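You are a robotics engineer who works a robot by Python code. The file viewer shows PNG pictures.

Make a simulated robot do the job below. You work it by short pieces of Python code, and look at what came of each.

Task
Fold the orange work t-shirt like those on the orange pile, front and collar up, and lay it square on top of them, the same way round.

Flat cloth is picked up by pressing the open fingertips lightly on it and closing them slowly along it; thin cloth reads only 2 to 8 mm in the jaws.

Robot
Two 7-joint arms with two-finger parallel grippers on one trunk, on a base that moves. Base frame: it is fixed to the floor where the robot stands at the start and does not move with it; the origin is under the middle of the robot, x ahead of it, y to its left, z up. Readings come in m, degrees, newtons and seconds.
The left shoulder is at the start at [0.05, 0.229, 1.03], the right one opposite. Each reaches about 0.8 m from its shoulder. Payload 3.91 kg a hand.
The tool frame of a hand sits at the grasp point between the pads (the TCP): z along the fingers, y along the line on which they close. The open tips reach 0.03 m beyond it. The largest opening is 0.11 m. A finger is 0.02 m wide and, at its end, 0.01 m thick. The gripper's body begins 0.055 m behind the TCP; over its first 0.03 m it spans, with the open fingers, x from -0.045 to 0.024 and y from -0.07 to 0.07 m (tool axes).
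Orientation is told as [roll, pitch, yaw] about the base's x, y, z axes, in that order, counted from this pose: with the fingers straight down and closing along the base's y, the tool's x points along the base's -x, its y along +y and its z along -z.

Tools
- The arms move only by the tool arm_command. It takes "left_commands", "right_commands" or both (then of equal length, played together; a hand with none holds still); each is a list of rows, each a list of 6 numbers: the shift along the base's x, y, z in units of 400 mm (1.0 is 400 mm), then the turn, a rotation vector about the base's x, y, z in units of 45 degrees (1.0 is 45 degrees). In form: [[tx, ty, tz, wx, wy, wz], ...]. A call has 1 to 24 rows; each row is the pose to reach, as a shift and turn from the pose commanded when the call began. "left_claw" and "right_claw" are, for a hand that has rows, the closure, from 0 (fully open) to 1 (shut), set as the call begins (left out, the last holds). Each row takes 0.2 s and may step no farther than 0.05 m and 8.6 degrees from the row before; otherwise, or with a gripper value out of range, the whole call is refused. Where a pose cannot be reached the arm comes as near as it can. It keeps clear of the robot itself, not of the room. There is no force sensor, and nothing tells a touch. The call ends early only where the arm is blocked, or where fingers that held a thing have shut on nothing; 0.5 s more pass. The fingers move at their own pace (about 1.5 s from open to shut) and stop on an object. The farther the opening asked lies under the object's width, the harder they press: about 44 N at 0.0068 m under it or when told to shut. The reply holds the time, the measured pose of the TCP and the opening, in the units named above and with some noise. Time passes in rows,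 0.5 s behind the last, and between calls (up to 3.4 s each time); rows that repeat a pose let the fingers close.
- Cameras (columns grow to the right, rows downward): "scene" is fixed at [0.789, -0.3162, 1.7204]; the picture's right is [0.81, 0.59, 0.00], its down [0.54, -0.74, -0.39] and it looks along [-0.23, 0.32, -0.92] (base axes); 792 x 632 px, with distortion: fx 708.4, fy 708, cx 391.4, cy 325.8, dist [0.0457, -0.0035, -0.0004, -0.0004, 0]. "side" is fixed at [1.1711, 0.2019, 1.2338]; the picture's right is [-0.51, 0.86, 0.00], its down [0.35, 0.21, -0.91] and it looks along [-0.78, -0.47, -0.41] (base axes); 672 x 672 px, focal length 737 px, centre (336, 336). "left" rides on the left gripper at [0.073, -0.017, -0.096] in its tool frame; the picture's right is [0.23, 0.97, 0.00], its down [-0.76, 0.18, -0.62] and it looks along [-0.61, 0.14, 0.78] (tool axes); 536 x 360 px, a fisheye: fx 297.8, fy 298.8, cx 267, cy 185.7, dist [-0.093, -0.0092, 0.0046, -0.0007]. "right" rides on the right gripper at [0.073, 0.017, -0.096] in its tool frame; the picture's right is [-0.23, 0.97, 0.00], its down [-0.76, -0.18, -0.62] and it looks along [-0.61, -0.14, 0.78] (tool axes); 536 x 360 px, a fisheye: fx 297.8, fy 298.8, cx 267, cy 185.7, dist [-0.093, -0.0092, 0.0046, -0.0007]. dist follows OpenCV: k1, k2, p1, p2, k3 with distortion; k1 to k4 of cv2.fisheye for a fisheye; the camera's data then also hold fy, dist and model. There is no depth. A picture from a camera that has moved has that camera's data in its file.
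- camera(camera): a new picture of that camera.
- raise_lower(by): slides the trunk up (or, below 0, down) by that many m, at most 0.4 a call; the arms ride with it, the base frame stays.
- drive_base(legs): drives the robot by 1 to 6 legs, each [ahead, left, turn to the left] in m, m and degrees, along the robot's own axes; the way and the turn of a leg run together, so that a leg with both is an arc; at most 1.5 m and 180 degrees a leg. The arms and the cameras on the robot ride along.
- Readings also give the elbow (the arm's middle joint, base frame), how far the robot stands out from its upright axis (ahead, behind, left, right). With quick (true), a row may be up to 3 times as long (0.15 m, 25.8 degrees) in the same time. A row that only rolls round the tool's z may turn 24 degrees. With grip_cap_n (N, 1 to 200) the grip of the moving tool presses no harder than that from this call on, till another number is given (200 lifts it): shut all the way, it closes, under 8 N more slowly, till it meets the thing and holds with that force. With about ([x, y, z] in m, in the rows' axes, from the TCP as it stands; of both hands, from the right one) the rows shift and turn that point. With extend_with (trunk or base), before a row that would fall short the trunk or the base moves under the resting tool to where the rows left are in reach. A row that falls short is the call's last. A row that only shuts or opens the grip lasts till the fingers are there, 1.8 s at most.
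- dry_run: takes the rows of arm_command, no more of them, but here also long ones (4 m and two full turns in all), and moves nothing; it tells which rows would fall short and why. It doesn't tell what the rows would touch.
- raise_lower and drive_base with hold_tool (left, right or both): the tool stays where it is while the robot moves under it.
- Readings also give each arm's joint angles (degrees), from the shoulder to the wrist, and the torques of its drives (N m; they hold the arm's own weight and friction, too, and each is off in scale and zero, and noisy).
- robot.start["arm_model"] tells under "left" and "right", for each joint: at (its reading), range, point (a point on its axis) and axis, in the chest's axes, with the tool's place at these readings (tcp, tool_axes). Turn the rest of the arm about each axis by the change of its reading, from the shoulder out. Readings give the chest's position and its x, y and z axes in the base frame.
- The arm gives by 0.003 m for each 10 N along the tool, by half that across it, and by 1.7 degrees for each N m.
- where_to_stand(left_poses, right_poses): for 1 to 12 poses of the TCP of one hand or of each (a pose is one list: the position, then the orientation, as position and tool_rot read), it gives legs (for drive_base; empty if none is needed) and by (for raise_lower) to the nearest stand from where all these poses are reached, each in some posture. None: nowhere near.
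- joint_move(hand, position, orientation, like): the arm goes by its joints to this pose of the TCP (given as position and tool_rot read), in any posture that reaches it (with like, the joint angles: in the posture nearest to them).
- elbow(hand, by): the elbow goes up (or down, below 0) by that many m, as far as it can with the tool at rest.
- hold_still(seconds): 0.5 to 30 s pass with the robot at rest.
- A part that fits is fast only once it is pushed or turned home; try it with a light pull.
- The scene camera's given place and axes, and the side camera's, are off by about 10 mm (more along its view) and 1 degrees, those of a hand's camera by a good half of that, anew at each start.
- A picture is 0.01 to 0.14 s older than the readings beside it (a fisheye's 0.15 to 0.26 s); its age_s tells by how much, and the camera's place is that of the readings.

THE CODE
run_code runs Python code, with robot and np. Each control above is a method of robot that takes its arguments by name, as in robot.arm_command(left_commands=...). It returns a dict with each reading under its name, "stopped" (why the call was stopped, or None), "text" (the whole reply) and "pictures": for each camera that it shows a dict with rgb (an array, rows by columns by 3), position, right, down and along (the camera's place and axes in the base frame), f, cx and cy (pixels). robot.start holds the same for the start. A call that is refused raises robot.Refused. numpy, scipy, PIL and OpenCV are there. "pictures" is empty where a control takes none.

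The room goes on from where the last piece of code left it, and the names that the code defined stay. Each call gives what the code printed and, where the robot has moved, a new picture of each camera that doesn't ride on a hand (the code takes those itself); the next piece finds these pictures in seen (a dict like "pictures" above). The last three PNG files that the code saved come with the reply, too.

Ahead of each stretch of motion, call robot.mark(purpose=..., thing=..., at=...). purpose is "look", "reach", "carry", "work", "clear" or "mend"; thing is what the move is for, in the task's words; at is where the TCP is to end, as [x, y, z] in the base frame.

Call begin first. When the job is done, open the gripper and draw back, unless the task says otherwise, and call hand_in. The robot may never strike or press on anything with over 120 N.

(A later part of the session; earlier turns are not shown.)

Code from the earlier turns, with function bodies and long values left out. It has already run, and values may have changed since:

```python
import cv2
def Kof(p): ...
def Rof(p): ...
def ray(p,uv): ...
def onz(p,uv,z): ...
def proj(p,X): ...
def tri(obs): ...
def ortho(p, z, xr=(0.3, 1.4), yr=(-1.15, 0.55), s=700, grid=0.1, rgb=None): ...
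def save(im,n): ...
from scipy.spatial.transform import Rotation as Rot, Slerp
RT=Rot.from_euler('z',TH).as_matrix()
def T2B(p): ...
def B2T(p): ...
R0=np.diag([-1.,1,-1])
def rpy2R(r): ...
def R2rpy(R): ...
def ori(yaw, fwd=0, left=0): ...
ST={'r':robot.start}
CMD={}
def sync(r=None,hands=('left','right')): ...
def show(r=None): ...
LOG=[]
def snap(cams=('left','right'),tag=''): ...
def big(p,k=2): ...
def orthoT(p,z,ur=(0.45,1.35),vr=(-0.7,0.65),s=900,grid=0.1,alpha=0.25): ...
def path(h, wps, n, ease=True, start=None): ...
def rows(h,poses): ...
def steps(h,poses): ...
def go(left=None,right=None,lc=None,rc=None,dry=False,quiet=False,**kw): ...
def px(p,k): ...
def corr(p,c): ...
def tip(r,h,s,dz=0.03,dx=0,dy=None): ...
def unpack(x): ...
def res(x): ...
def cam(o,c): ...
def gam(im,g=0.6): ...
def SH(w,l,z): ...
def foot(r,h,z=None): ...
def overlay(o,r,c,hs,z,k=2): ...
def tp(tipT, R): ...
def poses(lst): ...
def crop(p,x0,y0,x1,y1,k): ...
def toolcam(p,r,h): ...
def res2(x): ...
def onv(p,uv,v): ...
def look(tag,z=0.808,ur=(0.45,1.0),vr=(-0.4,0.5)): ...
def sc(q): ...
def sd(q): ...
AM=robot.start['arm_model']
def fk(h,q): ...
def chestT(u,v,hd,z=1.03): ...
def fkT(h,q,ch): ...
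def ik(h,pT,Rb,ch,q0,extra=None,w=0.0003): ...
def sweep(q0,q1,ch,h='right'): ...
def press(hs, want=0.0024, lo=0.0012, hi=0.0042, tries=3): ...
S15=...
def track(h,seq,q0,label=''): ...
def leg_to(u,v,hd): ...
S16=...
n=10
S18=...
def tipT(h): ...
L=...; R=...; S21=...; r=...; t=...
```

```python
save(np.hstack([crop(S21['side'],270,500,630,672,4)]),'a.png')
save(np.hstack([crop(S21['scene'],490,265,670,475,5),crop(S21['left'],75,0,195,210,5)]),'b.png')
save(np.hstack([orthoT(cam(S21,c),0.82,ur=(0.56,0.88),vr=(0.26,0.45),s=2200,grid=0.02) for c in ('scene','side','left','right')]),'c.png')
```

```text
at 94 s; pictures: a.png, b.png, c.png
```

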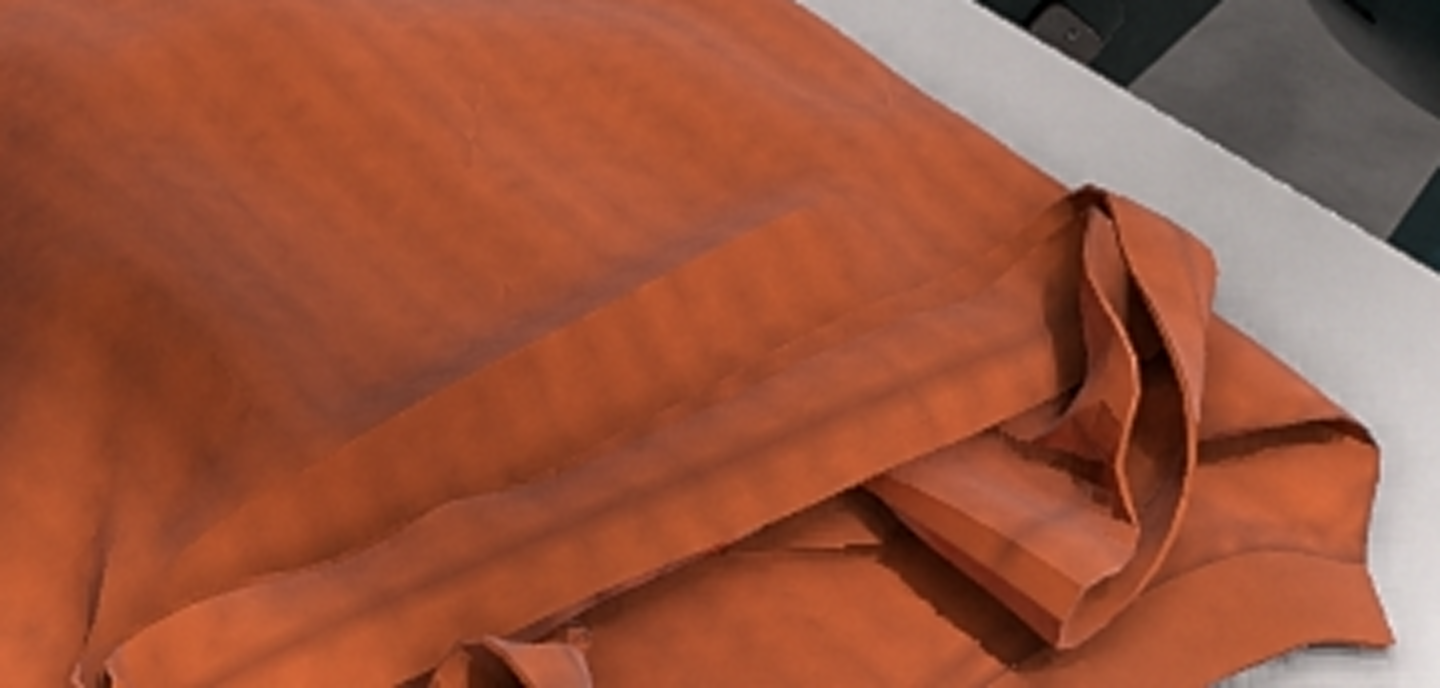

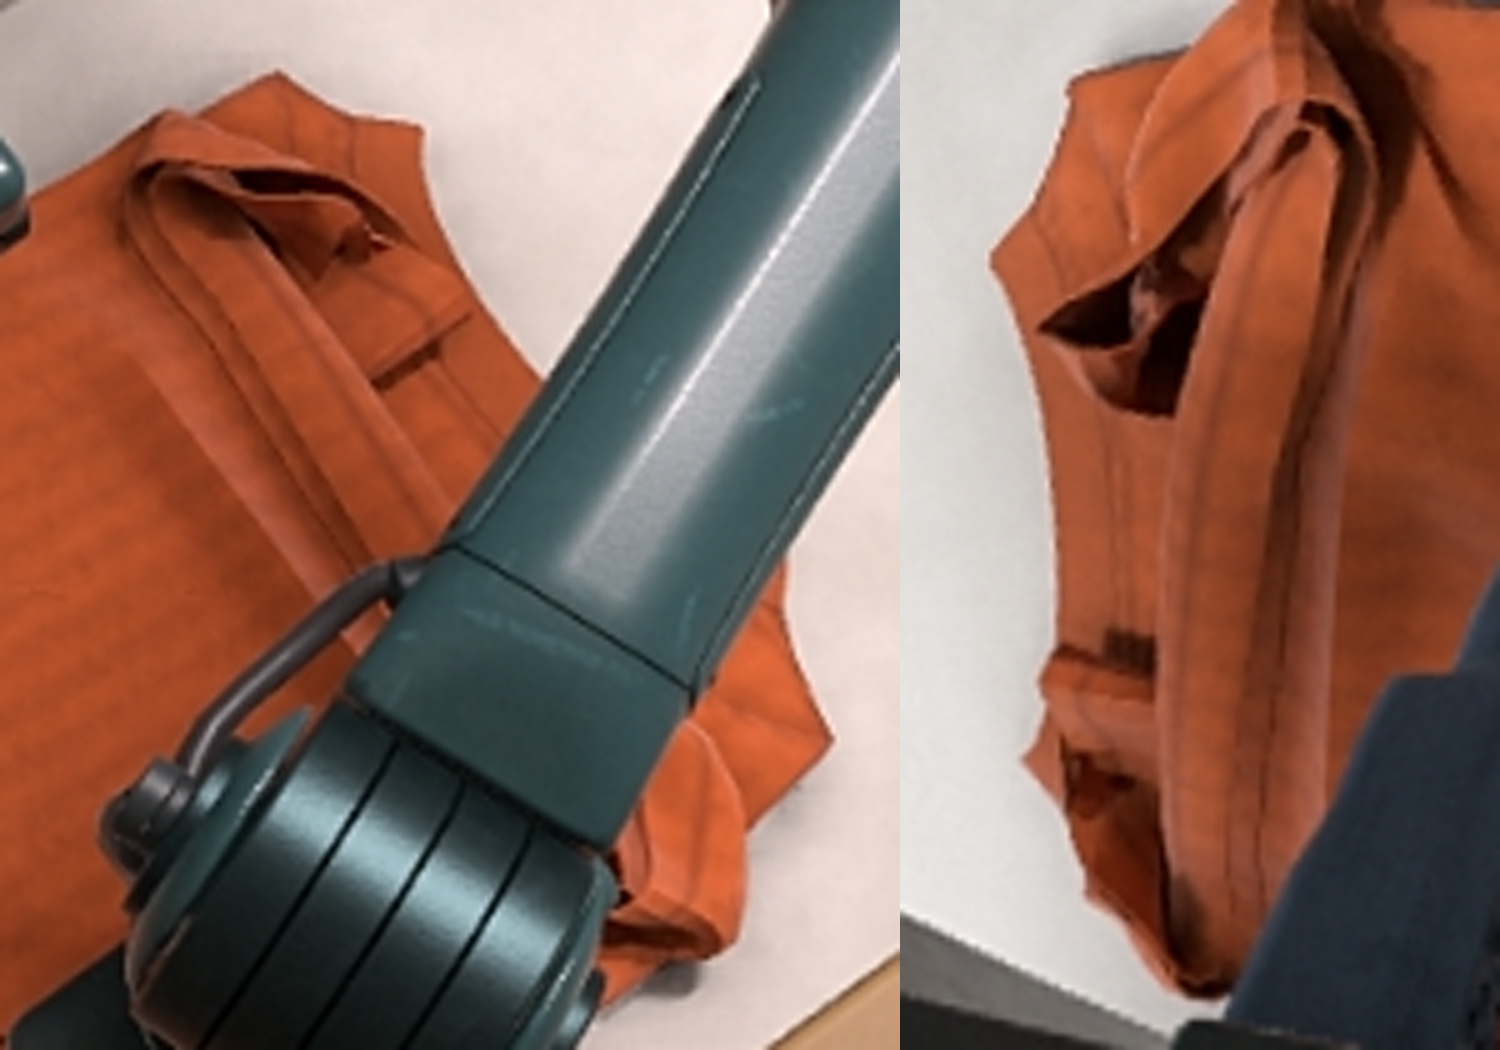

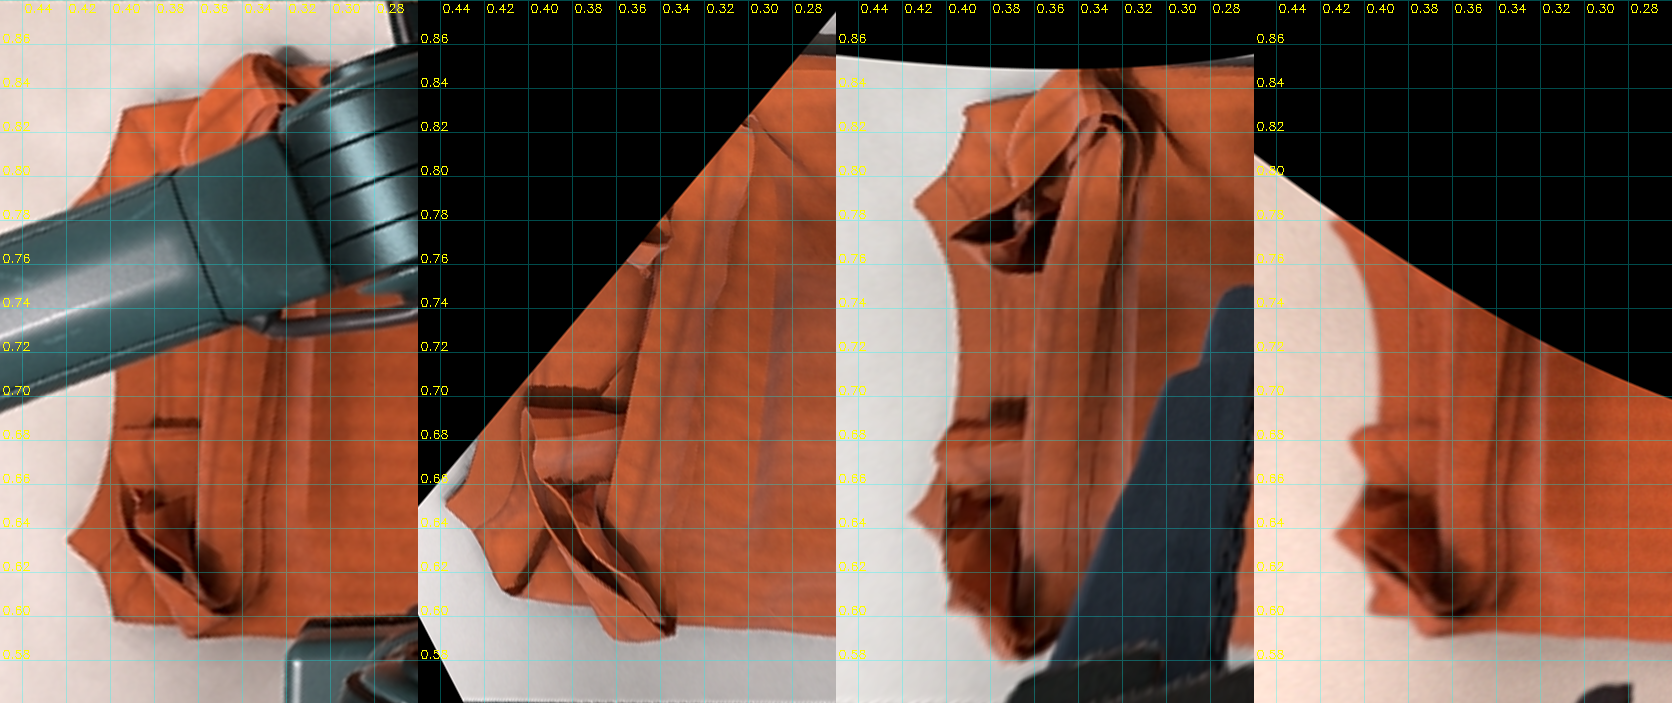

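```python
def hands(c,psi,phi,lamL=10,lamR=10,half=0.085):
    d=np.array([np.cos(np.radians(psi)),np.sin(np.radians(psi)),0]); out={}
    for h,s,lam in (('left',1,lamL),('right',-1,lamR)):
        Rt=Rot.from_euler('z',psi,degrees=True).as_matrix()@Rot.from_euler('x',-phi,degrees=True).as_matrix()@Rot.from_euler('y',lam,degrees=True).as_matrix()@Rot.from_euler('z',180,degrees=True).as_matrix()@R0
        out[h]=(np.array(c,float)+s*half*d,RT@Rt)
    return out
def swivel_scan(h,ch_,tipp,Rb,q0):
    p,_=tp(tipp,Rb); Rt=RT.T@Rb; W=p-0.19*Rt[:,2]; S=ch_[0]+ch_[1]@np.array([0.05,0.229 if h=='left' else -0.229,0])
    n=(W-S)/np.linalg.norm(W-S); up=np.array([0,0,1.])-n[2]*n; up/=np.linalg.norm(up); out=np.cross(up,n) if h=='left' else np.cross(n,up)
    D=np.linalg.norm(W-S); res_=[]
    if D>0.606: return D,res_
    a=(0.311**2-0.3007**2+D*D)/(2*D); rr=np.sqrt(max(0.311**2-a*a,0)); q=np.array(q0,float)
    for sw in (45,70,95,120,145,170):
        E=S+a*n+rr*(np.cos(np.radians(sw))*up+np.sin(np.radians(sw))*out)
        q,e,P_=ik(h,p,Rb,ch_,q,extra=lambda P_,q:(P_[3]-E)*5,w=0.0003); res_.append((sw,q.round(0),round(e,4),P_[3].round(3)))
    return D,res_
for ch_,nm in ((chestT(0.36,-0.13,-15,1.18),'A'),):
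    for c,phi,lL,lR in (((0.80,-0.40,1.21),100,20,15),((1.09,-0.48,1.195),103,25,16),((0.92,-0.48,1.03),80,20,16),((0.74,-0.48,0.862),40,14,16)):
        H=hands(c,90,phi,lL,lR)
        for h,q0 in (('left',[110,10,-110,70,-40,40,120]),('right',[115,40,-115,100,-60,60,140])):
            D,rs=swivel_scan(h,ch_,*H[h],q0); print(nm,c,h,'D',round(D,3))
            for x in rs: print('     ',*x)
```

```text
A (0.8, -0.4, 1.21) left D 0.343
      45 [ 102.    6.  -86.  119. -163.  107.  171.] 0.0224 [0.765 0.014 1.243]
      70 [ 101.    6.  -86.  119. -163.  107.  171.] 0.0223 [0.765 0.014 1.243]
      95 [ 101.    6.  -86.  119. -163.  107.  171.] 0.0222 [0.765 0.014 1.243]
      120 [ 101.    6.  -86.  119. -163.  107.  171.] 0.0221 [0.765 0.014 1.242]
      145 [ 101.    6.  -86.  119. -163.  107.  171.] 0.0221 [0.765 0.014 1.242]
      170 [ 101.    6.  -86.  119. -163.  107.  171.] 0.022 [0.765 0.014 1.242]
A (0.8, -0.4, 1.21) right D 0.25
      45 [ 57.  63. -55. 139. -11. -70. 171.] 0.0006 [ 0.412 -0.659  1.105]
      70 [ 57.  63. -55. 139. -11. -70. 171.] 0.0004 [ 0.411 -0.659  1.104]
      95 [ 56.  63. -55. 139. -12. -70. 171.] 0.0001 [ 0.411 -0.658  1.102]
      120 [ 38.  53. -34. 139. -11. -67. 156.] 0.0 [ 0.416 -0.632  1.037]
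      145 [ 25.  32. -15. 139.  -8. -63. 131.] 0.0 [ 0.435 -0.552  0.948]
      170 [ 21.   9.  -4. 139.  -3. -61. 104.] 0.0 [ 0.462 -0.444  0.902]
A (1.09, -0.48, 1.195) left D 0.573
      45 [ 104.   -9. -131.   48.    1.  -46.   37.] 0.0 [ 0.738 -0.062  1.24 ]
      70 [  95.   -4. -109.   48.  -12.  -45.   23.] 0.0 [ 0.753 -0.042  1.201]
      95 [ 85.  -3. -87.  48. -24. -42.   9.] 0.0 [ 0.755 -0.036  1.156]
      120 [ 76.  -5. -65.  48. -36. -37.  -5.] 0.0 [ 0.745 -0.045  1.112]
      145 [ 67. -11. -43.  48. -47. -30. -19.] 0.0 [ 0.723 -0.067  1.078]
      170 [ 62. -20. -21.  48. -57. -22. -34.] 0.0 [ 0.694 -0.098  1.061]
A (1.09, -0.48, 1.195) right D 0.554
      45 [ 67.  20. -44.  58. -33. -23. 171.] 0.0004 [ 0.593 -0.527  1.077]
      70 [ 67.  20. -44.  58. -33. -23. 171.] 0.0003 [ 0.593 -0.527  1.077]
      95 [ 67.  20. -44.  58. -33. -23. 171.] 0.0002 [ 0.593 -0.527  1.076]
      120 [ 67.  20. -44.  58. -34. -23. 171.] 0.0001 [ 0.593 -0.526  1.075]
      145 [ 63.  16. -32.  58. -32. -20. 158.] 0.0 [ 0.597 -0.506  1.058]
      170 [ 59.   4.  -9.  58. -18. -15. 120.] 0.0 [ 0.609 -0.456  1.036]
A (0.92, -0.48, 1.03) left D 0.483
      45 [  82.   -0.  -90.   82. -163.   76.  171.] 0.0188 [ 0.759 -0.021  1.137]
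      70 [  82.   -0.  -90.   82. -163.   76.  171.] 0.0187 [ 0.759 -0.021  1.136]
      95 [  82.   -0.  -90.   82. -163.   76.  171.] 0.0186 [ 0.759 -0.021  1.136]
      120 [  82.   -0.  -90.   82. -163.   76.  171.] 0.0186 [ 0.759 -0.021  1.136]
      145 [  82.   -0.  -89.   82. -163.   76.  171.] 0.0185 [ 0.759 -0.021  1.136]
      170 [  82.   -0.  -89.   82. -163.   76.  171.] 0.0185 [ 0.758 -0.021  1.136]
A (0.92, -0.48, 1.03) right D 0.405
      45 [ 58.  55. -70. 105.  -7. -48. 171.] 0.0005 [ 0.446 -0.644  1.086]
      70 [ 58.  55. -70. 105.  -7. -48. 171.] 0.0003 [ 0.446 -0.643  1.085]
      95 [ 58.  55. -69. 105.  -8. -48. 171.] 0.0 [ 0.446 -0.643  1.083]
      120 [ 37.  46. -41. 105.  -5. -46. 149.] 0.0 [ 0.436 -0.61   1.011]
      145 [ 25.  29. -18. 105.   0. -45. 121.] 0.0 [ 0.441 -0.54   0.941]
      170 [ 22.  10.  -1. 105.   5. -46.  93.] 0.0 [ 0.464 -0.451  0.905]
A (0.74, -0.48, 0.862) left D 0.468
      45 [  50.   -9.  -76.   86. -163.   93.  171.] 0.0149 [ 0.678 -0.05   0.99 ]
      70 [  50.   -9.  -76.   86. -163.   93.  171.] 0.0149 [ 0.678 -0.049  0.99 ]
      95 [  50.   -9.  -76.   86. -163.   93.  171.] 0.0148 [ 0.678 -0.049  0.99 ]
      120 [  50.   -9.  -75.   86. -163.   93.  171.] 0.0147 [ 0.678 -0.049  0.99 ]
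      145 [  50.   -9.  -75.   86. -163.   93.  171.] 0.0146 [ 0.678 -0.049  0.99 ]
      170 [  50.   -9.  -75.   86. -163.   93.  171.] 0.0146 [ 0.678 -0.049  0.99 ]
A (0.74, -0.48, 0.862) right D 0.33
      45 [  99.   66. -134.  122.   21.  -53.  171.] 0.0002 [ 0.412 -0.668  1.188]
      70 [  93.   68. -127.  122.   21.  -54.  168.] 0.0 [ 0.404 -0.67   1.175]
      95 [ 33.  69. -57. 122.  22. -63. 144.] 0.0 [ 0.351 -0.658  1.078]
      120 [  5.  52. -20. 122.  19. -71. 121.] 0.0 [ 0.323 -0.604  0.984]
      145 [ -1.  30.  -4. 122.  14. -77.  99.] 0.0 [ 0.326 -0.52   0.912]
      170 [  1.   9.   9. 122.   7. -81.  77.] 0.0 [ 0.357 -0.42   0.874]
at 94 s; pictures: none, as the robot has not moved
```

```python
def Rh(psi,phi,lam):
    return RT@Rot.from_euler('z',psi,degrees=True).as_matrix()@Rot.from_euler('x',-phi,degrees=True).as_matrix()@Rot.from_euler('y',lam,degrees=True).as_matrix()@Rot.from_euler('z',180,degrees=True).as_matrix()@R0
HALF=0.085
def pair(c,psi,Lo,Ro):
    d=np.array([np.cos(np.radians(psi)),np.sin(np.radians(psi)),0]); c=np.array(c,float)
    return {'left':tp(c+HALF*d,Rh(*Lo)),'right':tp(c-HALF*d,Rh(*Ro))}
def remap(pose,chA,chB):  # pose (table pos, base R) seen from chest A -> same relative pose at chest B
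    p,Rb=pose; M=chB[1]@chA[1].T
    return chB[0]+M@(p-chA[0]), RT@M@RT.T@Rb
def emulate(h,seq,q0,ch_,sub=6,verbose=True,back=None):
    q=np.array(q0,float); lo,hi=np.array(AM[h]['range']).T; p0,Rt0,_=fkT(h,q,ch_); out=[]
    for k,(p,Rb) in enumerate(seq):
        Rt1=RT.T@Rb; sl=Slerp([0,1],Rot.from_matrix([Rt0,Rt1]))
        for s in np.arange(1,sub+1)/sub:
            q,e,P_=ik(h,p0+(p-p0)*s,RT@sl(s).as_matrix(),ch_,q,w=0.004)
        p0,Rt0=p,Rt1; E,W=P_[3],P_[5]
        if back and back[k] is not None: E=remap((E,np.eye(3)),ch_,back[k])[0]; W=remap((W,np.eye(3)),ch_,back[k])[0]
        if verbose: print(h,k,q.round(0),'err',round(e,4),'elb',E.round(3),'wr',W.round(3))
        out.append(q.copy())
    return out
r=ST['r']; cp=B2T(r['chest position']); c1=chestT(cp[0],cp[1],-14.8,1.031); c2=chestT(0.40,-0.06,-22,1.031)
lift=[pair((0.718,0.085,0.81),0,(0,-10,10),(0,-10,10)),
      pair((0.715,0.075,0.90),3,(0,25,10),(5,0,10)),
      pair((0.71,0.04,0.99),15,(5,65,10),(25,10,10)),
      pair((0.715,-0.01,1.08),38,(25,90,12),(55,25,10)),
      pair((0.73,-0.07,1.16),68,(65,96,20),(82,45,10)),
      pair((0.76,-0.13,1.215),97,(97,98,28),(97,62,10))]
lay=[pair((0.86,-0.47,1.21),90,(90,99,28),(90,80,8)),
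     pair((0.96,-0.48,1.2),90,(90,100,28),(90,98,10)),
     pair((1.08,-0.48,1.195),90,(90,100,28),(90,100,14)),
     pair((1.0,-0.48,1.11),90,(90,88,26),(90,85,14)),
     pair((0.91,-0.48,1.02),90,(90,72,24),(90,68,15)),
     pair((0.82,-0.48,0.93),90,(90,55,20),(90,50,16)),
     pair((0.74,-0.48,0.862),90,(90,40,15),(90,35,16))]
SEQ={h:[w[h] for w in lift]+[remap(w[h],c2,c1) for w in lay] for h in ('left','right')}
for h in SEQ: emulate(h,SEQ[h],r[h+'_joint angles'],c1,back=[None]*len(lift)+[c2]*len(lay))
t=go(poses(SEQ['left']),poses(SEQ['right']),dry=True)
```

```text
left 0 [ 102.   -1. -115.   57.  -60.   89.   68.] err 0.0 elb [0.712 0.311 1.086] wr [0.841 0.047 1.023]
left 1 [ 106.   25. -101.   83.  -57.   68.   65.] err 0.0 elb [0.723 0.449 1.105] wr [0.838 0.171 1.096]
left 2 [ 94.  43. -86. 100. -51.  38.  55.] err 0.0 elb [0.706 0.54  1.048] wr [0.813 0.261 1.082]
left 3 [  79.   43.  -67.  118. -124.   20.  122.] err 0.0 elb [0.703 0.542 0.991] wr [0.733 0.257 1.08 ]
left 4 [ 102.   23.  -78.  123. -163.   71.  171.] err 0.0019 elb [0.726 0.438 1.098] wr [0.607 0.165 1.145]
left 5 [ 114.   -4.  -80.   99. -163.   99.  171.] err 0.0 elb [0.683 0.299 1.159] wr [0.546 0.033 1.188]
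left 6 [ 113.   -3.  -85.   89. -163.   87.  171.] err 0.0018 elb [ 0.781 -0.004  1.156] wr [ 0.668 -0.281  1.186]
left 7 [ 112.   -0.  -91.   75. -163.   69.  171.] err 0.0035 elb [0.791 0.007 1.147] wr [ 0.768 -0.291  1.179]
left 8 [ 109.   -3.  -96.   48. -163.   45.  171.] err 0.0028 elb [ 0.789 -0.012  1.129] wr [ 0.889 -0.292  1.172]
left 9 [ 101.   -0.  -87.   71. -163.   69.  171.] err 0.0032 elb [0.806 0.    1.092] wr [ 0.804 -0.298  1.129]
left 10 [  88.   -4.  -77.   83. -163.   88.  171.] err 0.0041 elb [ 0.801 -0.022  1.027] wr [ 0.724 -0.305  1.095]
left 11 [  74.  -13.  -69.   86. -163.  103.  171.] err 0.0081 elb [ 0.766 -0.057  0.958] wr [ 0.666 -0.319  1.067]
left 12 [  63.  -22.  -65.   83. -163.  111.  171.] err 0.0127 elb [ 0.717 -0.084  0.909] wr [ 0.631 -0.339  1.044]
right 0 [ 111.   24. -114.  112.  -63.   64.   61.] err 0.0 elb [ 0.545 -0.205  1.127] wr [0.671 0.047 1.023]
right 1 [ 122.   21. -108.  109.  -54.   81.   58.] err 0.0 elb [ 0.529 -0.185  1.182] wr [0.668 0.074 1.117]
right 2 [ 131.   24. -103.  107.  -55.   99.   38.] err 0.0 elb [ 0.494 -0.19   1.22 ] wr [0.647 0.068 1.203]
right 3 [139.  35. -98. 110. -70. 108.   2.] err 0.0 elb [ 0.436 -0.23   1.231] wr [0.595 0.021 1.276]
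right 4 [141.  53. -93. 111. -90.  94. -37.] err 0.0 elb [ 0.369 -0.292  1.186] wr [ 0.552 -0.09   1.313]
right 5 [134.  61. -91.  99. -94.  69. -63.] err 0.0 elb [ 0.356 -0.315  1.146] wr [ 0.576 -0.2    1.317]
right 6 [ 123.   63.  -92.   99. -109.   43.  -56.] err 0.0 elb [ 0.383 -0.589  1.117] wr [ 0.645 -0.524  1.248]
right 7 [ 101.   51.  -80.   86. -154.   26.  -24.] err 0.0 elb [ 0.466 -0.58   1.074] wr [ 0.745 -0.527  1.17 ]
right 8 [  96.   25.  -74.   50. -163.   18.  -26.] err 0.0 elb [ 0.583 -0.505  1.068] wr [ 0.87  -0.512  1.158]
right 9 [  97.   45.  -83.   81. -147.   34.  -33.] err 0.0 elb [ 0.499 -0.567  1.062] wr [ 0.787 -0.512  1.129]
right 10 [  99.   59.  -89.  101. -134.   46.  -41.] err 0.0 elb [ 0.428 -0.593  1.058] wr [ 0.713 -0.508  1.1  ]
right 11 [  99.   69.  -94.  114. -125.   57.  -49.] err 0.0 elb [ 0.374 -0.601  1.049] wr [ 0.658 -0.504  1.066]
right 12 [  97.   77.  -97.  121. -119.   65.  -55.] err 0.0 elb [ 0.334 -0.6    1.04 ] wr [ 0.619 -0.504  1.035]
left max step (np.float64(0.16198662827691157), np.float64(40.298587292087944))
right max step (np.float64(0.16594900756479553), np.float64(33.48963035570183))
every row is in reach
at 94 s; pictures: scene, side
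```

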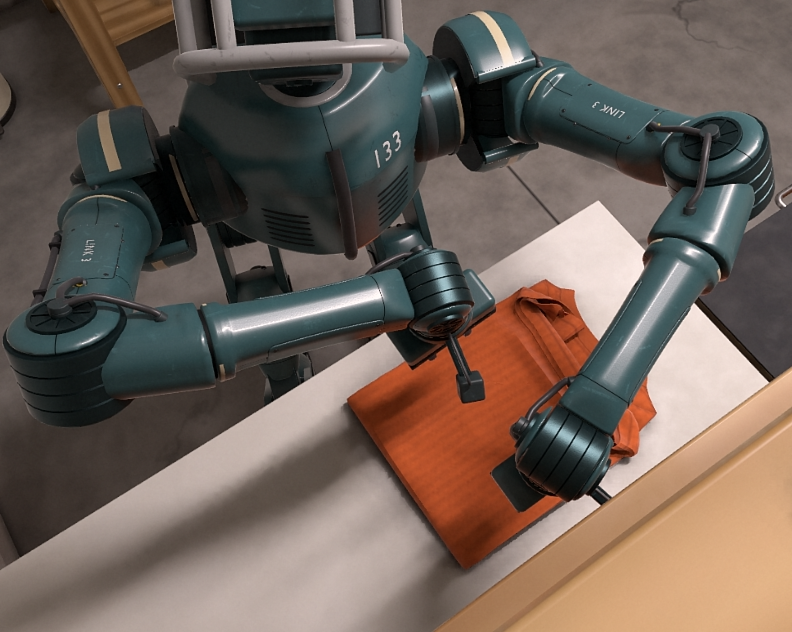

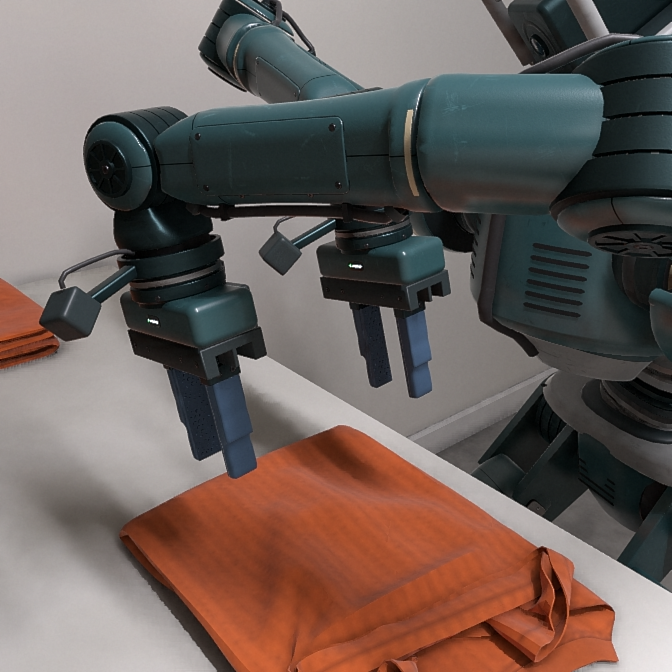

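```python
def swivel(r,h):
    cp=B2T(r['chest position']); hd=r['robot x, y, heading'][2]+20; ch_=chestT(cp[0],cp[1],hd,cp[2])
    p,Rm,P_=fkT(h,r[h+'_joint angles'],ch_); S,E,W=P_[1],P_[3],P_[5]
    n=(W-S)/np.linalg.norm(W-S); up=np.array([0,0,1.])-n[2]*n; up/=np.linalg.norm(up); out=np.cross(up,n) if h=='left' else np.cross(n,up)
    return round(float(np.degrees(np.arctan2((E-S)@out,(E-S)@up)))),round(float(np.linalg.norm(W-S)),2)
for tag,rr,o in LOG[2:]: print(tag,swivel(rr,'left'),swivel(rr,'right'),end=' | ')
print()
print('wall',B2T(onz(cam(S16,'left'),[px((1000,508),2),px((1033,457),2)],0.797)),B2T(onz(cam(S18,'right'),[px((1070,221),2)],0.797)))
print('wall floor',B2T(onz(cam(S15,'right'),[px((25,388),2),px((130,350),2),px((250,320),2)],0.0)))
c2=chestT(0.41,-0.02,-26,1.031)
lift=[pair((0.718,0.085,0.81),0,(0,-10,10),(0,-10,10)),
      pair((0.715,0.075,0.90),3,(0,30,10),(5,0,10)),
      pair((0.71,0.04,0.99),15,(3,72,10),(25,10,10)),
      pair((0.715,-0.01,1.08),38,(18,105,12),(55,25,10)),
      pair((0.735,-0.07,1.16),70,(62,110,22),(85,45,10)),
      pair((0.776,-0.127,1.215),101,(101,103,32),(101,62,10))]
lay=[pair((0.86,-0.465,1.21),90,(90,101,32),(90,80,12)),
     pair((0.96,-0.48,1.2),90,(90,100,32),(90,96,16)),
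     pair((1.08,-0.48,1.195),90,(90,100,32),(90,98,20)),
     pair((1.0,-0.48,1.11),90,(90,86,30),(90,82,18)),
     pair((0.91,-0.48,1.02),90,(90,68,26),(90,64,18)),
     pair((0.82,-0.48,0.93),90,(90,48,22),(90,45,17)),
     pair((0.74,-0.48,0.862),90,(90,30,20),(90,30,16))]
SEQ={h:[w[h] for w in lift]+[remap(w[h],c2,c1) for w in lay] for h in ('left','right')}
for h in SEQ: emulate(h,SEQ[h],r[h+'_joint angles'],c1,back=[None]*len(lift)+[c2]*len(lay))
t=go(poses(SEQ['left']),poses(SEQ['right']),dry=True)
```

```text
look (72, 0.35) (68, 0.46) | pregrasp1 (59, 0.23) (52, 0.37) | touch1 (61, 0.23) (50, 0.37) | pinch1 (61, 0.23) (50, 0.37) | dragged (68, 0.25) (54, 0.27) | fold1 (66, 0.39) (51, 0.33) | rel1 (66, 0.46) (56, 0.45) | rel1b (66, 0.46) (56, 0.45) | sleeve pre (71, 0.28) (56, 0.45) | sleeve lift (72, 0.36) (56, 0.45) | sleeve out (66, 0.51) (56, 0.45) | rel sleeve (70, 0.54) (64, 0.37) | far pre (70, 0.58) (67, 0.55) | far pinch (69, 0.58) (67, 0.55) | pre fold2 (69, 0.58) (67, 0.55) | fold2 (82, 0.27) (69, 0.36) | fold2 taut (83, 0.26) (68, 0.41) | rel2 (76, 0.31) (72, 0.34) | hem pre (53, 0.58) (61, 0.28) | hem pinch (56, 0.57) (63, 0.28) | hem up (54, 0.52) (59, 0.37) | hem over (65, 0.43) (48, 0.45) | hem down (66, 0.42) (51, 0.45) | half folded (62, 0.49) (62, 0.4) | 
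wall [[ 0.6457 -0.6402  0.797 ]
 [ 0.6985 -0.6316  0.797 ]] [[ 0.5326 -0.4467  0.797 ]]
wall floor [[-1.2935 -0.6377  0.    ]
 [-0.5325 -0.6611  0.    ]
 [-0.0761 -0.6896  0.    ]]
left 0 [ 102.   -1. -115.   57.  -60.   89.   68.] err 0.0 elb [0.712 0.311 1.086] wr [0.841 0.047 1.023]
left 1 [ 104.   28. -100.   86.  -57.   64.   63.] err 0.0 elb [0.723 0.465 1.095] wr [0.838 0.188 1.088]
left 2 [ 86.  44. -80. 100. -46.  36.  45.] err 0.0 elb [0.704 0.545 1.019] wr [0.819 0.27  1.057]
left 3 [ 66.  40. -62. 112. -47.   5.  32.] err 0.0 elb [0.694 0.534 0.939] wr [0.761 0.254 1.024]
left 4 [102.  27. -90. 123.  -9. -62.   4.] err 0.0 elb [0.724 0.459 1.093] wr [0.634 0.173 1.09 ]
left 5 [114.  -2. -84. 100.  14. -96.  -9.] err 0.0 elb [0.686 0.309 1.161] wr [0.559 0.036 1.173]
left 6 [111.  -2. -86.  88.  12. -85.  -9.] err 0.0 elb [0.799 0.01  1.146] wr [ 0.677 -0.263  1.174]
left 7 [108.   0. -88.  73.  10. -68.  -9.] err 0.0 elb [0.812 0.017 1.126] wr [ 0.776 -0.278  1.168]
left 8 [104.  -2. -89.  48.   9. -44. -11.] err 0.0 elb [0.811 0.005 1.108] wr [ 0.896 -0.278  1.163]
left 9 [100.   0. -87.  69.  15. -66.  -6.] err 0.0 elb [0.821 0.013 1.088] wr [ 0.81  -0.285  1.123]
left 10 [ 95.  -5. -84.  79.  24. -85.   1.] err 0.0 elb [ 0.81  -0.012  1.059] wr [ 0.727 -0.299  1.094]
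left 11 [ 87. -12. -80.  81.  33. -95.  10.] err 0.0 elb [ 0.788 -0.041  1.016] wr [ 0.668 -0.313  1.066]
left 12 [ 78. -16. -77.  81.  39. -98.  17.] err 0.0 elb [ 0.766 -0.057  0.973] wr [ 0.637 -0.32   1.041]
right 0 [ 111.   24. -114.  112.  -63.   64.   61.] err 0.0 elb [ 0.545 -0.205  1.127] wr [0.671 0.047 1.023]
right 1 [ 122.   21. -108.  109.  -54.   81.   58.] err 0.0 elb [ 0.529 -0.185  1.182] wr [0.668 0.074 1.117]
right 2 [ 131.   24. -103.  107.  -55.   99.   38.] err 0.0 elb [ 0.494 -0.19   1.22 ] wr [0.647 0.068 1.203]
right 3 [139.  35. -98. 110. -70. 108.   2.] err 0.0 elb [ 0.436 -0.23   1.231] wr [0.595 0.021 1.276]
right 4 [140.  54. -93. 110. -89.  92. -41.] err 0.0 elb [ 0.37  -0.294  1.182] wr [ 0.557 -0.099  1.313]
right 5 [131.  59. -90.  94. -91.  66. -69.] err 0.0 elb [ 0.371 -0.311  1.147] wr [ 0.597 -0.209  1.317]
right 6 [ 121.   59.  -91.   94. -110.   41.  -57.] err 0.0 elb [ 0.378 -0.544  1.121] wr [ 0.648 -0.504  1.247]
right 7 [ 102.   46.  -82.   80. -151.   28.  -27.] err 0.0 elb [ 0.466 -0.533  1.082] wr [ 0.75  -0.504  1.178]
right 8 [ 100.   17.  -81.   38. -157.   17.  -26.] err 0.0 elb [ 0.588 -0.444  1.088] wr [ 0.875 -0.49   1.166]
right 9 [ 102.   39.  -91.   73. -140.   31.  -36.] err 0.0 elb [ 0.498 -0.518  1.086] wr [ 0.793 -0.497  1.139]
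right 10 [ 106.   53.  -97.   92. -126.   44.  -47.] err 0.0 elb [ 0.427 -0.545  1.083] wr [ 0.722 -0.497  1.112]
right 11 [ 107.   63. -102.  104. -115.   55.  -58.] err 0.0 elb [ 0.376 -0.555  1.073] wr [ 0.671 -0.501  1.079]
right 12 [ 106.   70. -107.  111. -111.   64.  -65.] err 0.0 elb [ 0.339 -0.557  1.06 ] wr [ 0.634 -0.504  1.045]
left max step (np.float64(0.16198662827691157), np.float64(42.10217710729239))
right max step (np.float64(0.16594900756479553), np.float64(35.92772025966273))
every row is in reach
at 94 s; pictures: scene, side
```

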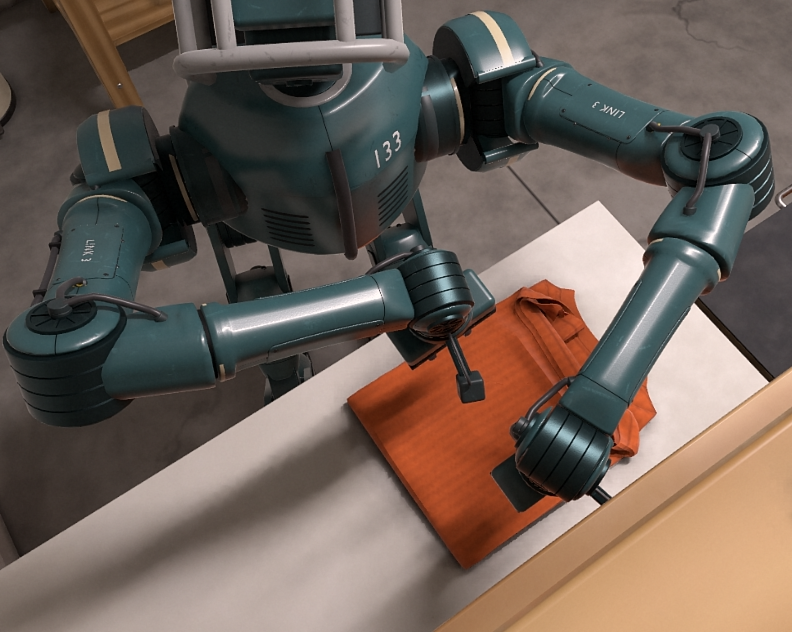

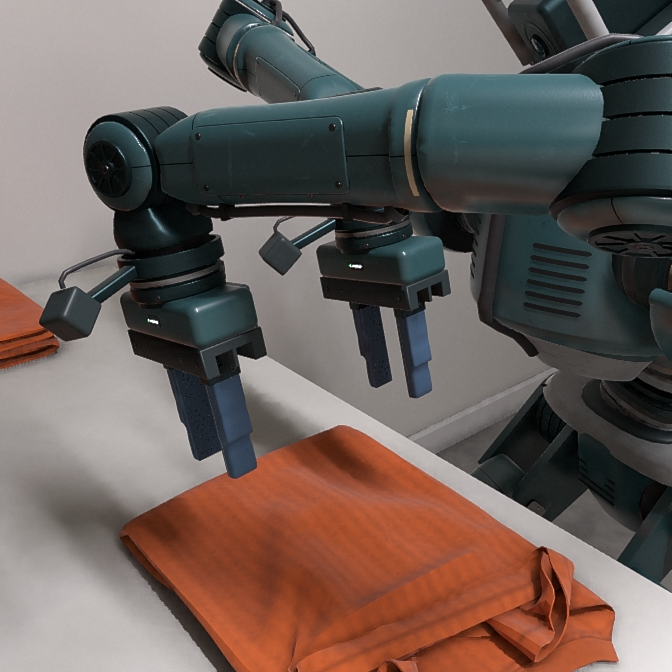

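```python
w=pair((0.718,0.087,0.85),0,(0,-10,10),(0,-10,10)); w['right']=(w['right'][0]+[0,0,0.005],w['right'][1])
wm=pair((0.717,0.11,0.885),0,(0,-11,8),(0,-11,8))
robot.mark(purpose='reach',thing='orange work t-shirt (its half fold)',at=T2B([0.638,0.082,0.845]).tolist())
r=go(path('left',[wm['left'],w['left']],7),path('right',[wm['right'],w['right']],7),lc=1-0.036/0.11,rc=1-0.036/0.11)
S22=snap(('left','right','side','scene'),'fold pre')
def overlay2(o,r,c,h,dz,k=2):
    im=big(o[c],k).copy(); p=cam(o,c)
    for d,col in ((0,(0,255,0)),(dz,(0,255,255))):
        for q in foot(r,h):
            u=(proj(p,q+[0,0,d])+0.5)*k-0.5; cv2.polylines(im,[np.round(u).astype(np.int32)],True,col,1)
    return im
save(np.vstack([overlay2(S22,r,'left','left',-0.04)[:520],overlay2(S22,r,'right','right',-0.04)[:520]]),'a.png')
save(np.hstack([orthoT(cam(S22,c),0.81,ur=(0.56,0.88),vr=(0.02,0.18),s=2200,grid=0.02) for c in ('scene','side','left','right')]),'b.png')
```

```text
t 96.1 stopped None base [0.3645, 0.0798, -34.8] T [0.3152 0.1997] chest [0.3674, 0.0831, 1.0317] out [0.62, 0.3, 0.3, 0.41]
left T [0.8086 0.0812 0.8784] rpyT [ -10.3  -10.  -178.5] gap 0.0362 elbT [0.7092 0.3144 1.1059] 
   q [105.2, -0.6, -112.8, 56.8, -59.1, 93.4, 67.3] tau [15.9, 1.66, 4.6, -1.7, 0.05, 0.07, 0.0] 
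   err [ 0.0004 -0.0006 -0.0007]
right T [0.6379 0.0821 0.8836] rpyT [ -10.3  -10.  -178.2] gap 0.036 elbT [ 0.5355 -0.2081  1.1441] 
   q [114.1, 24.8, -109.7, 111.8, -58.2, 69.7, 60.6] tau [13.81, -0.23, 5.06, -1.67, 0.31, 0.07, 0.06] 
   err [-0.0003  0.0003 -0.0005]
at 96 s; pictures: scene, side, a.png, b.png
```

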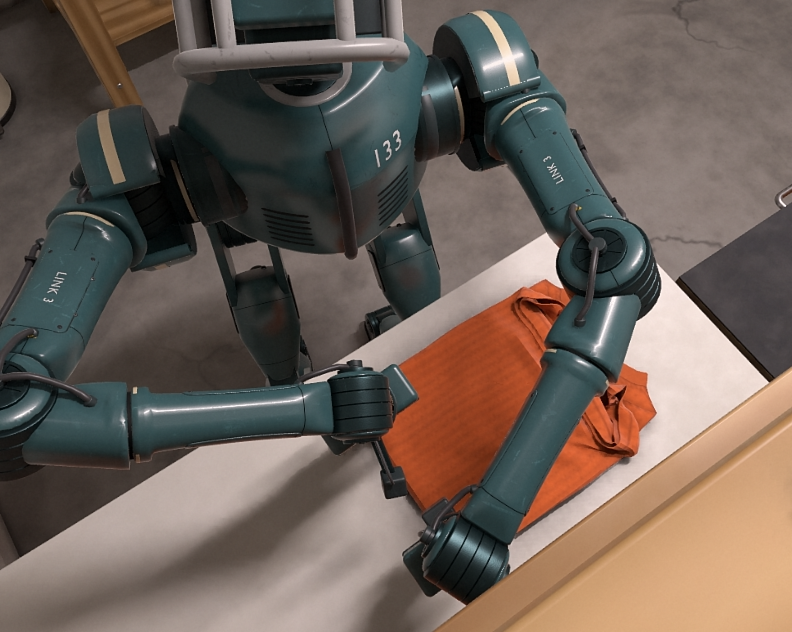

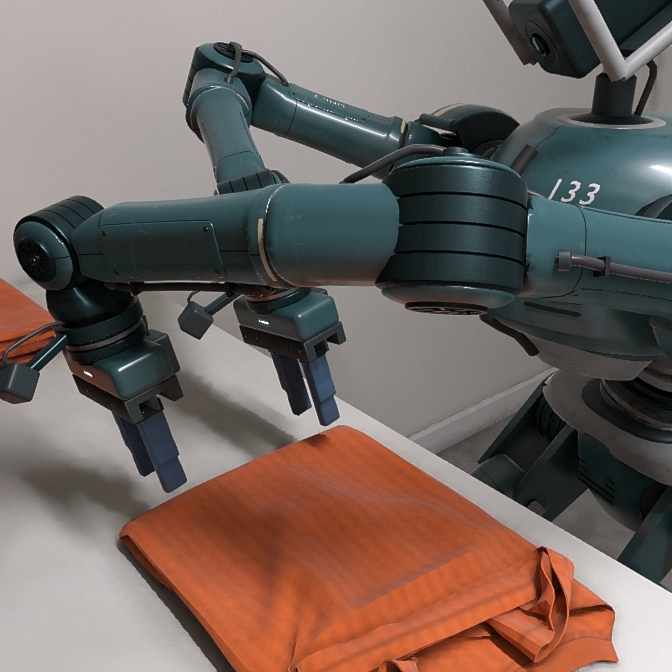

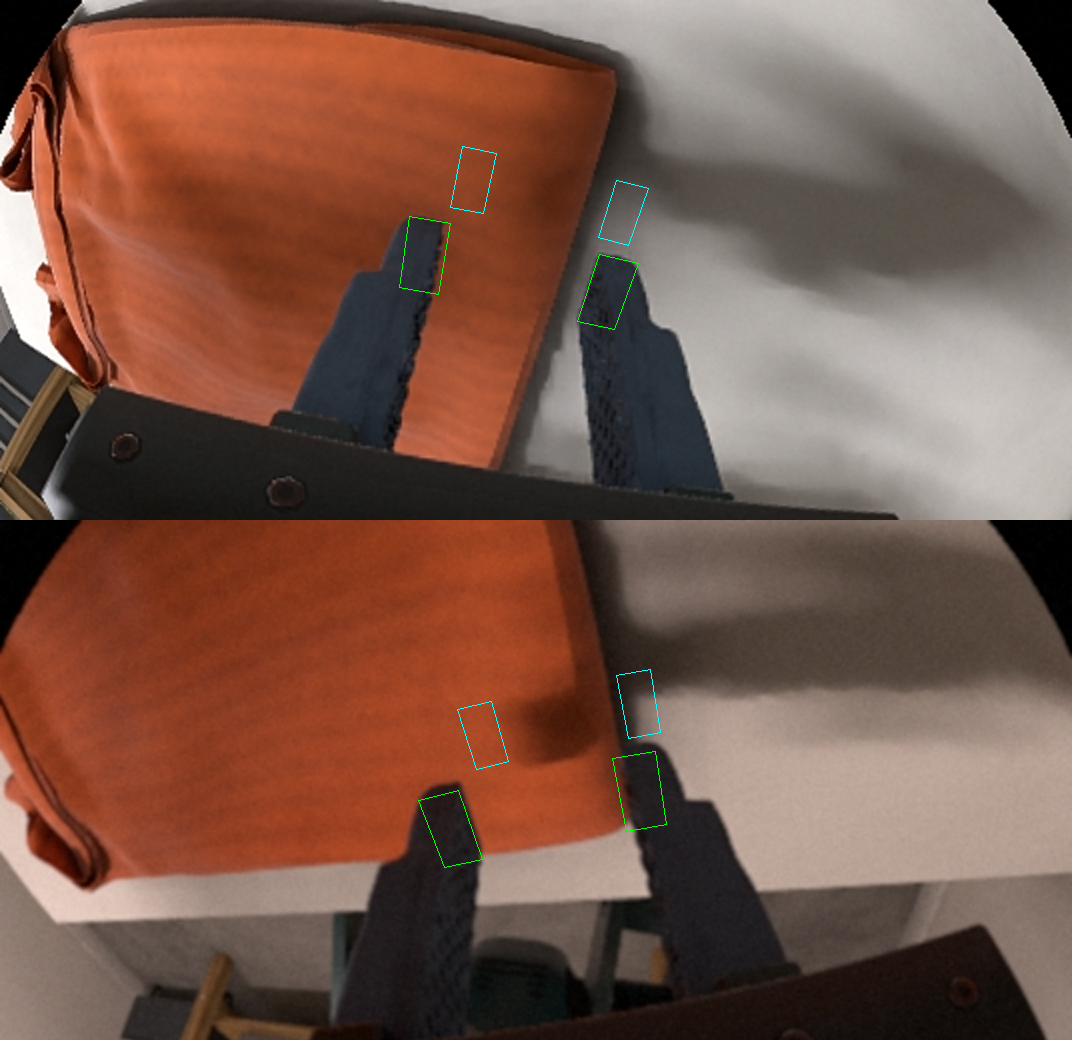

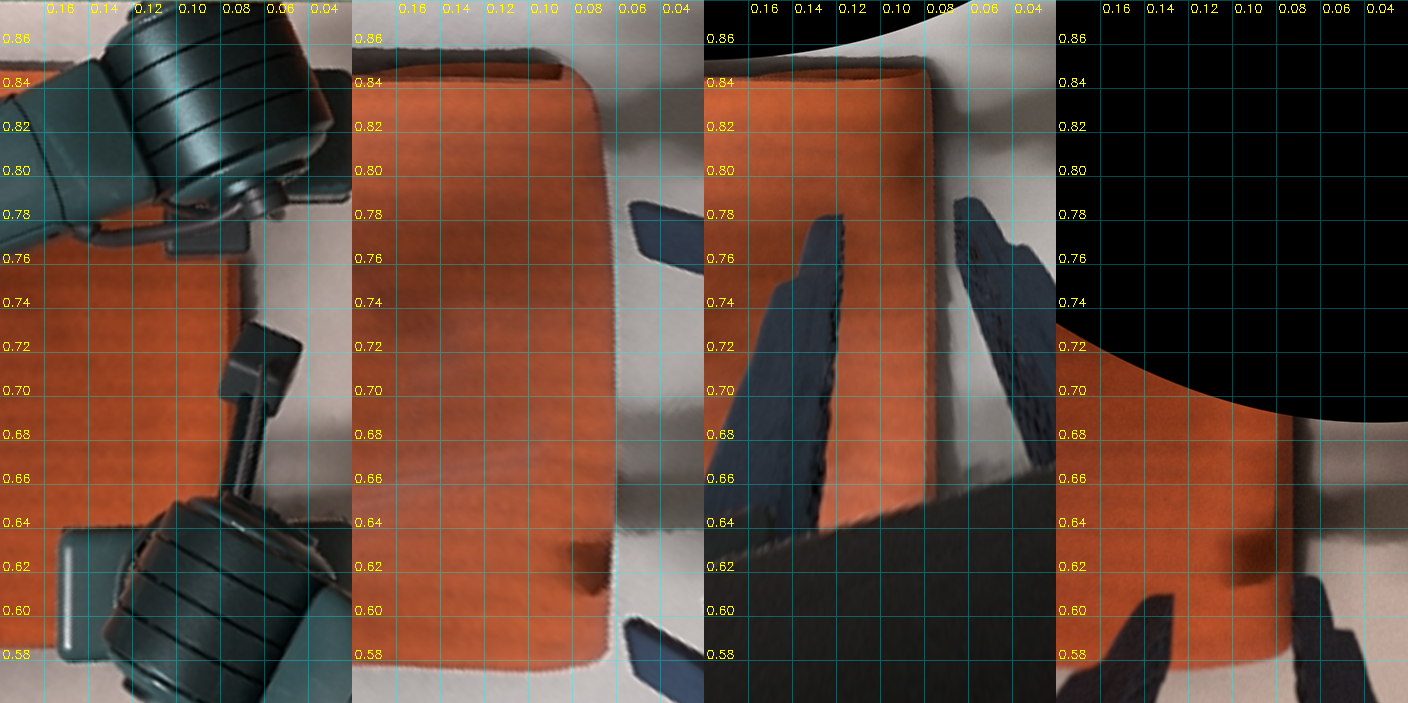

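```python
Rg=Rh(0,-7,10)
robot.mark(purpose='reach',thing='orange work t-shirt (pinch its half fold)',at=T2B([0.635,0.087,0.84]).tolist())
r=go(path('left',[tp([0.80,0.089,0.825],Rg),tp([0.80,0.093,0.8025],Rg)],5),path('right',[tp([0.63,0.087,0.832],Rg),tp([0.63,0.090,0.8095],Rg)],5),quiet=True)
if press(['left','right'],want=0.0026,lo=0.0015):
    r=go([CMD['left']],[CMD['right']],lc=1,rc=1)
S23=snap(('left','right','side'),'fold pinch')
save(np.vstack([big(S23['left'])[:520],big(S23['right'])[:520]]),'a.png');save(crop(S23['side'],80,380,420,600,4),'b.png')
```

```text
left give 0.001 z 0.8328
right give 0.0011 z 0.8399
left give 0.0018 z 0.832
right give 0.002 z 0.8393
t 99.5 stopped None base [0.3645, 0.0797, -34.8] T [0.3153 0.1996] chest [0.3666, 0.0836, 1.0311] out [0.62, 0.3, 0.3, 0.39]
left T [0.8054 0.0894 0.8334] rpyT [  -7.2   -9.6 -178.6] gap 0.0065 elbT [0.7197 0.3331 1.0869] 
   q [101.8, 3.2, -113.8, 63.3, -61.7, 85.5, 69.2] tau [12.0, -0.46, 3.55, -0.71, 0.09, -0.48, -0.05] 
   err [0.0002 0.0001 0.0032]
right T [0.6354 0.0873 0.8408] rpyT [  -7.5   -9.6 -178.8] gap 0.0077 elbT [ 0.5513 -0.1931  1.1331] 
   q [111.6, 21.0, -114.1, 112.2, -63.4, 65.4, 63.7] tau [10.2, -0.72, 2.33, -0.43, 0.07, 0.24, 0.0] 
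   err [0.0002 0.0009 0.0035]
at 101 s; pictures: scene, side, a.png, b.png
```

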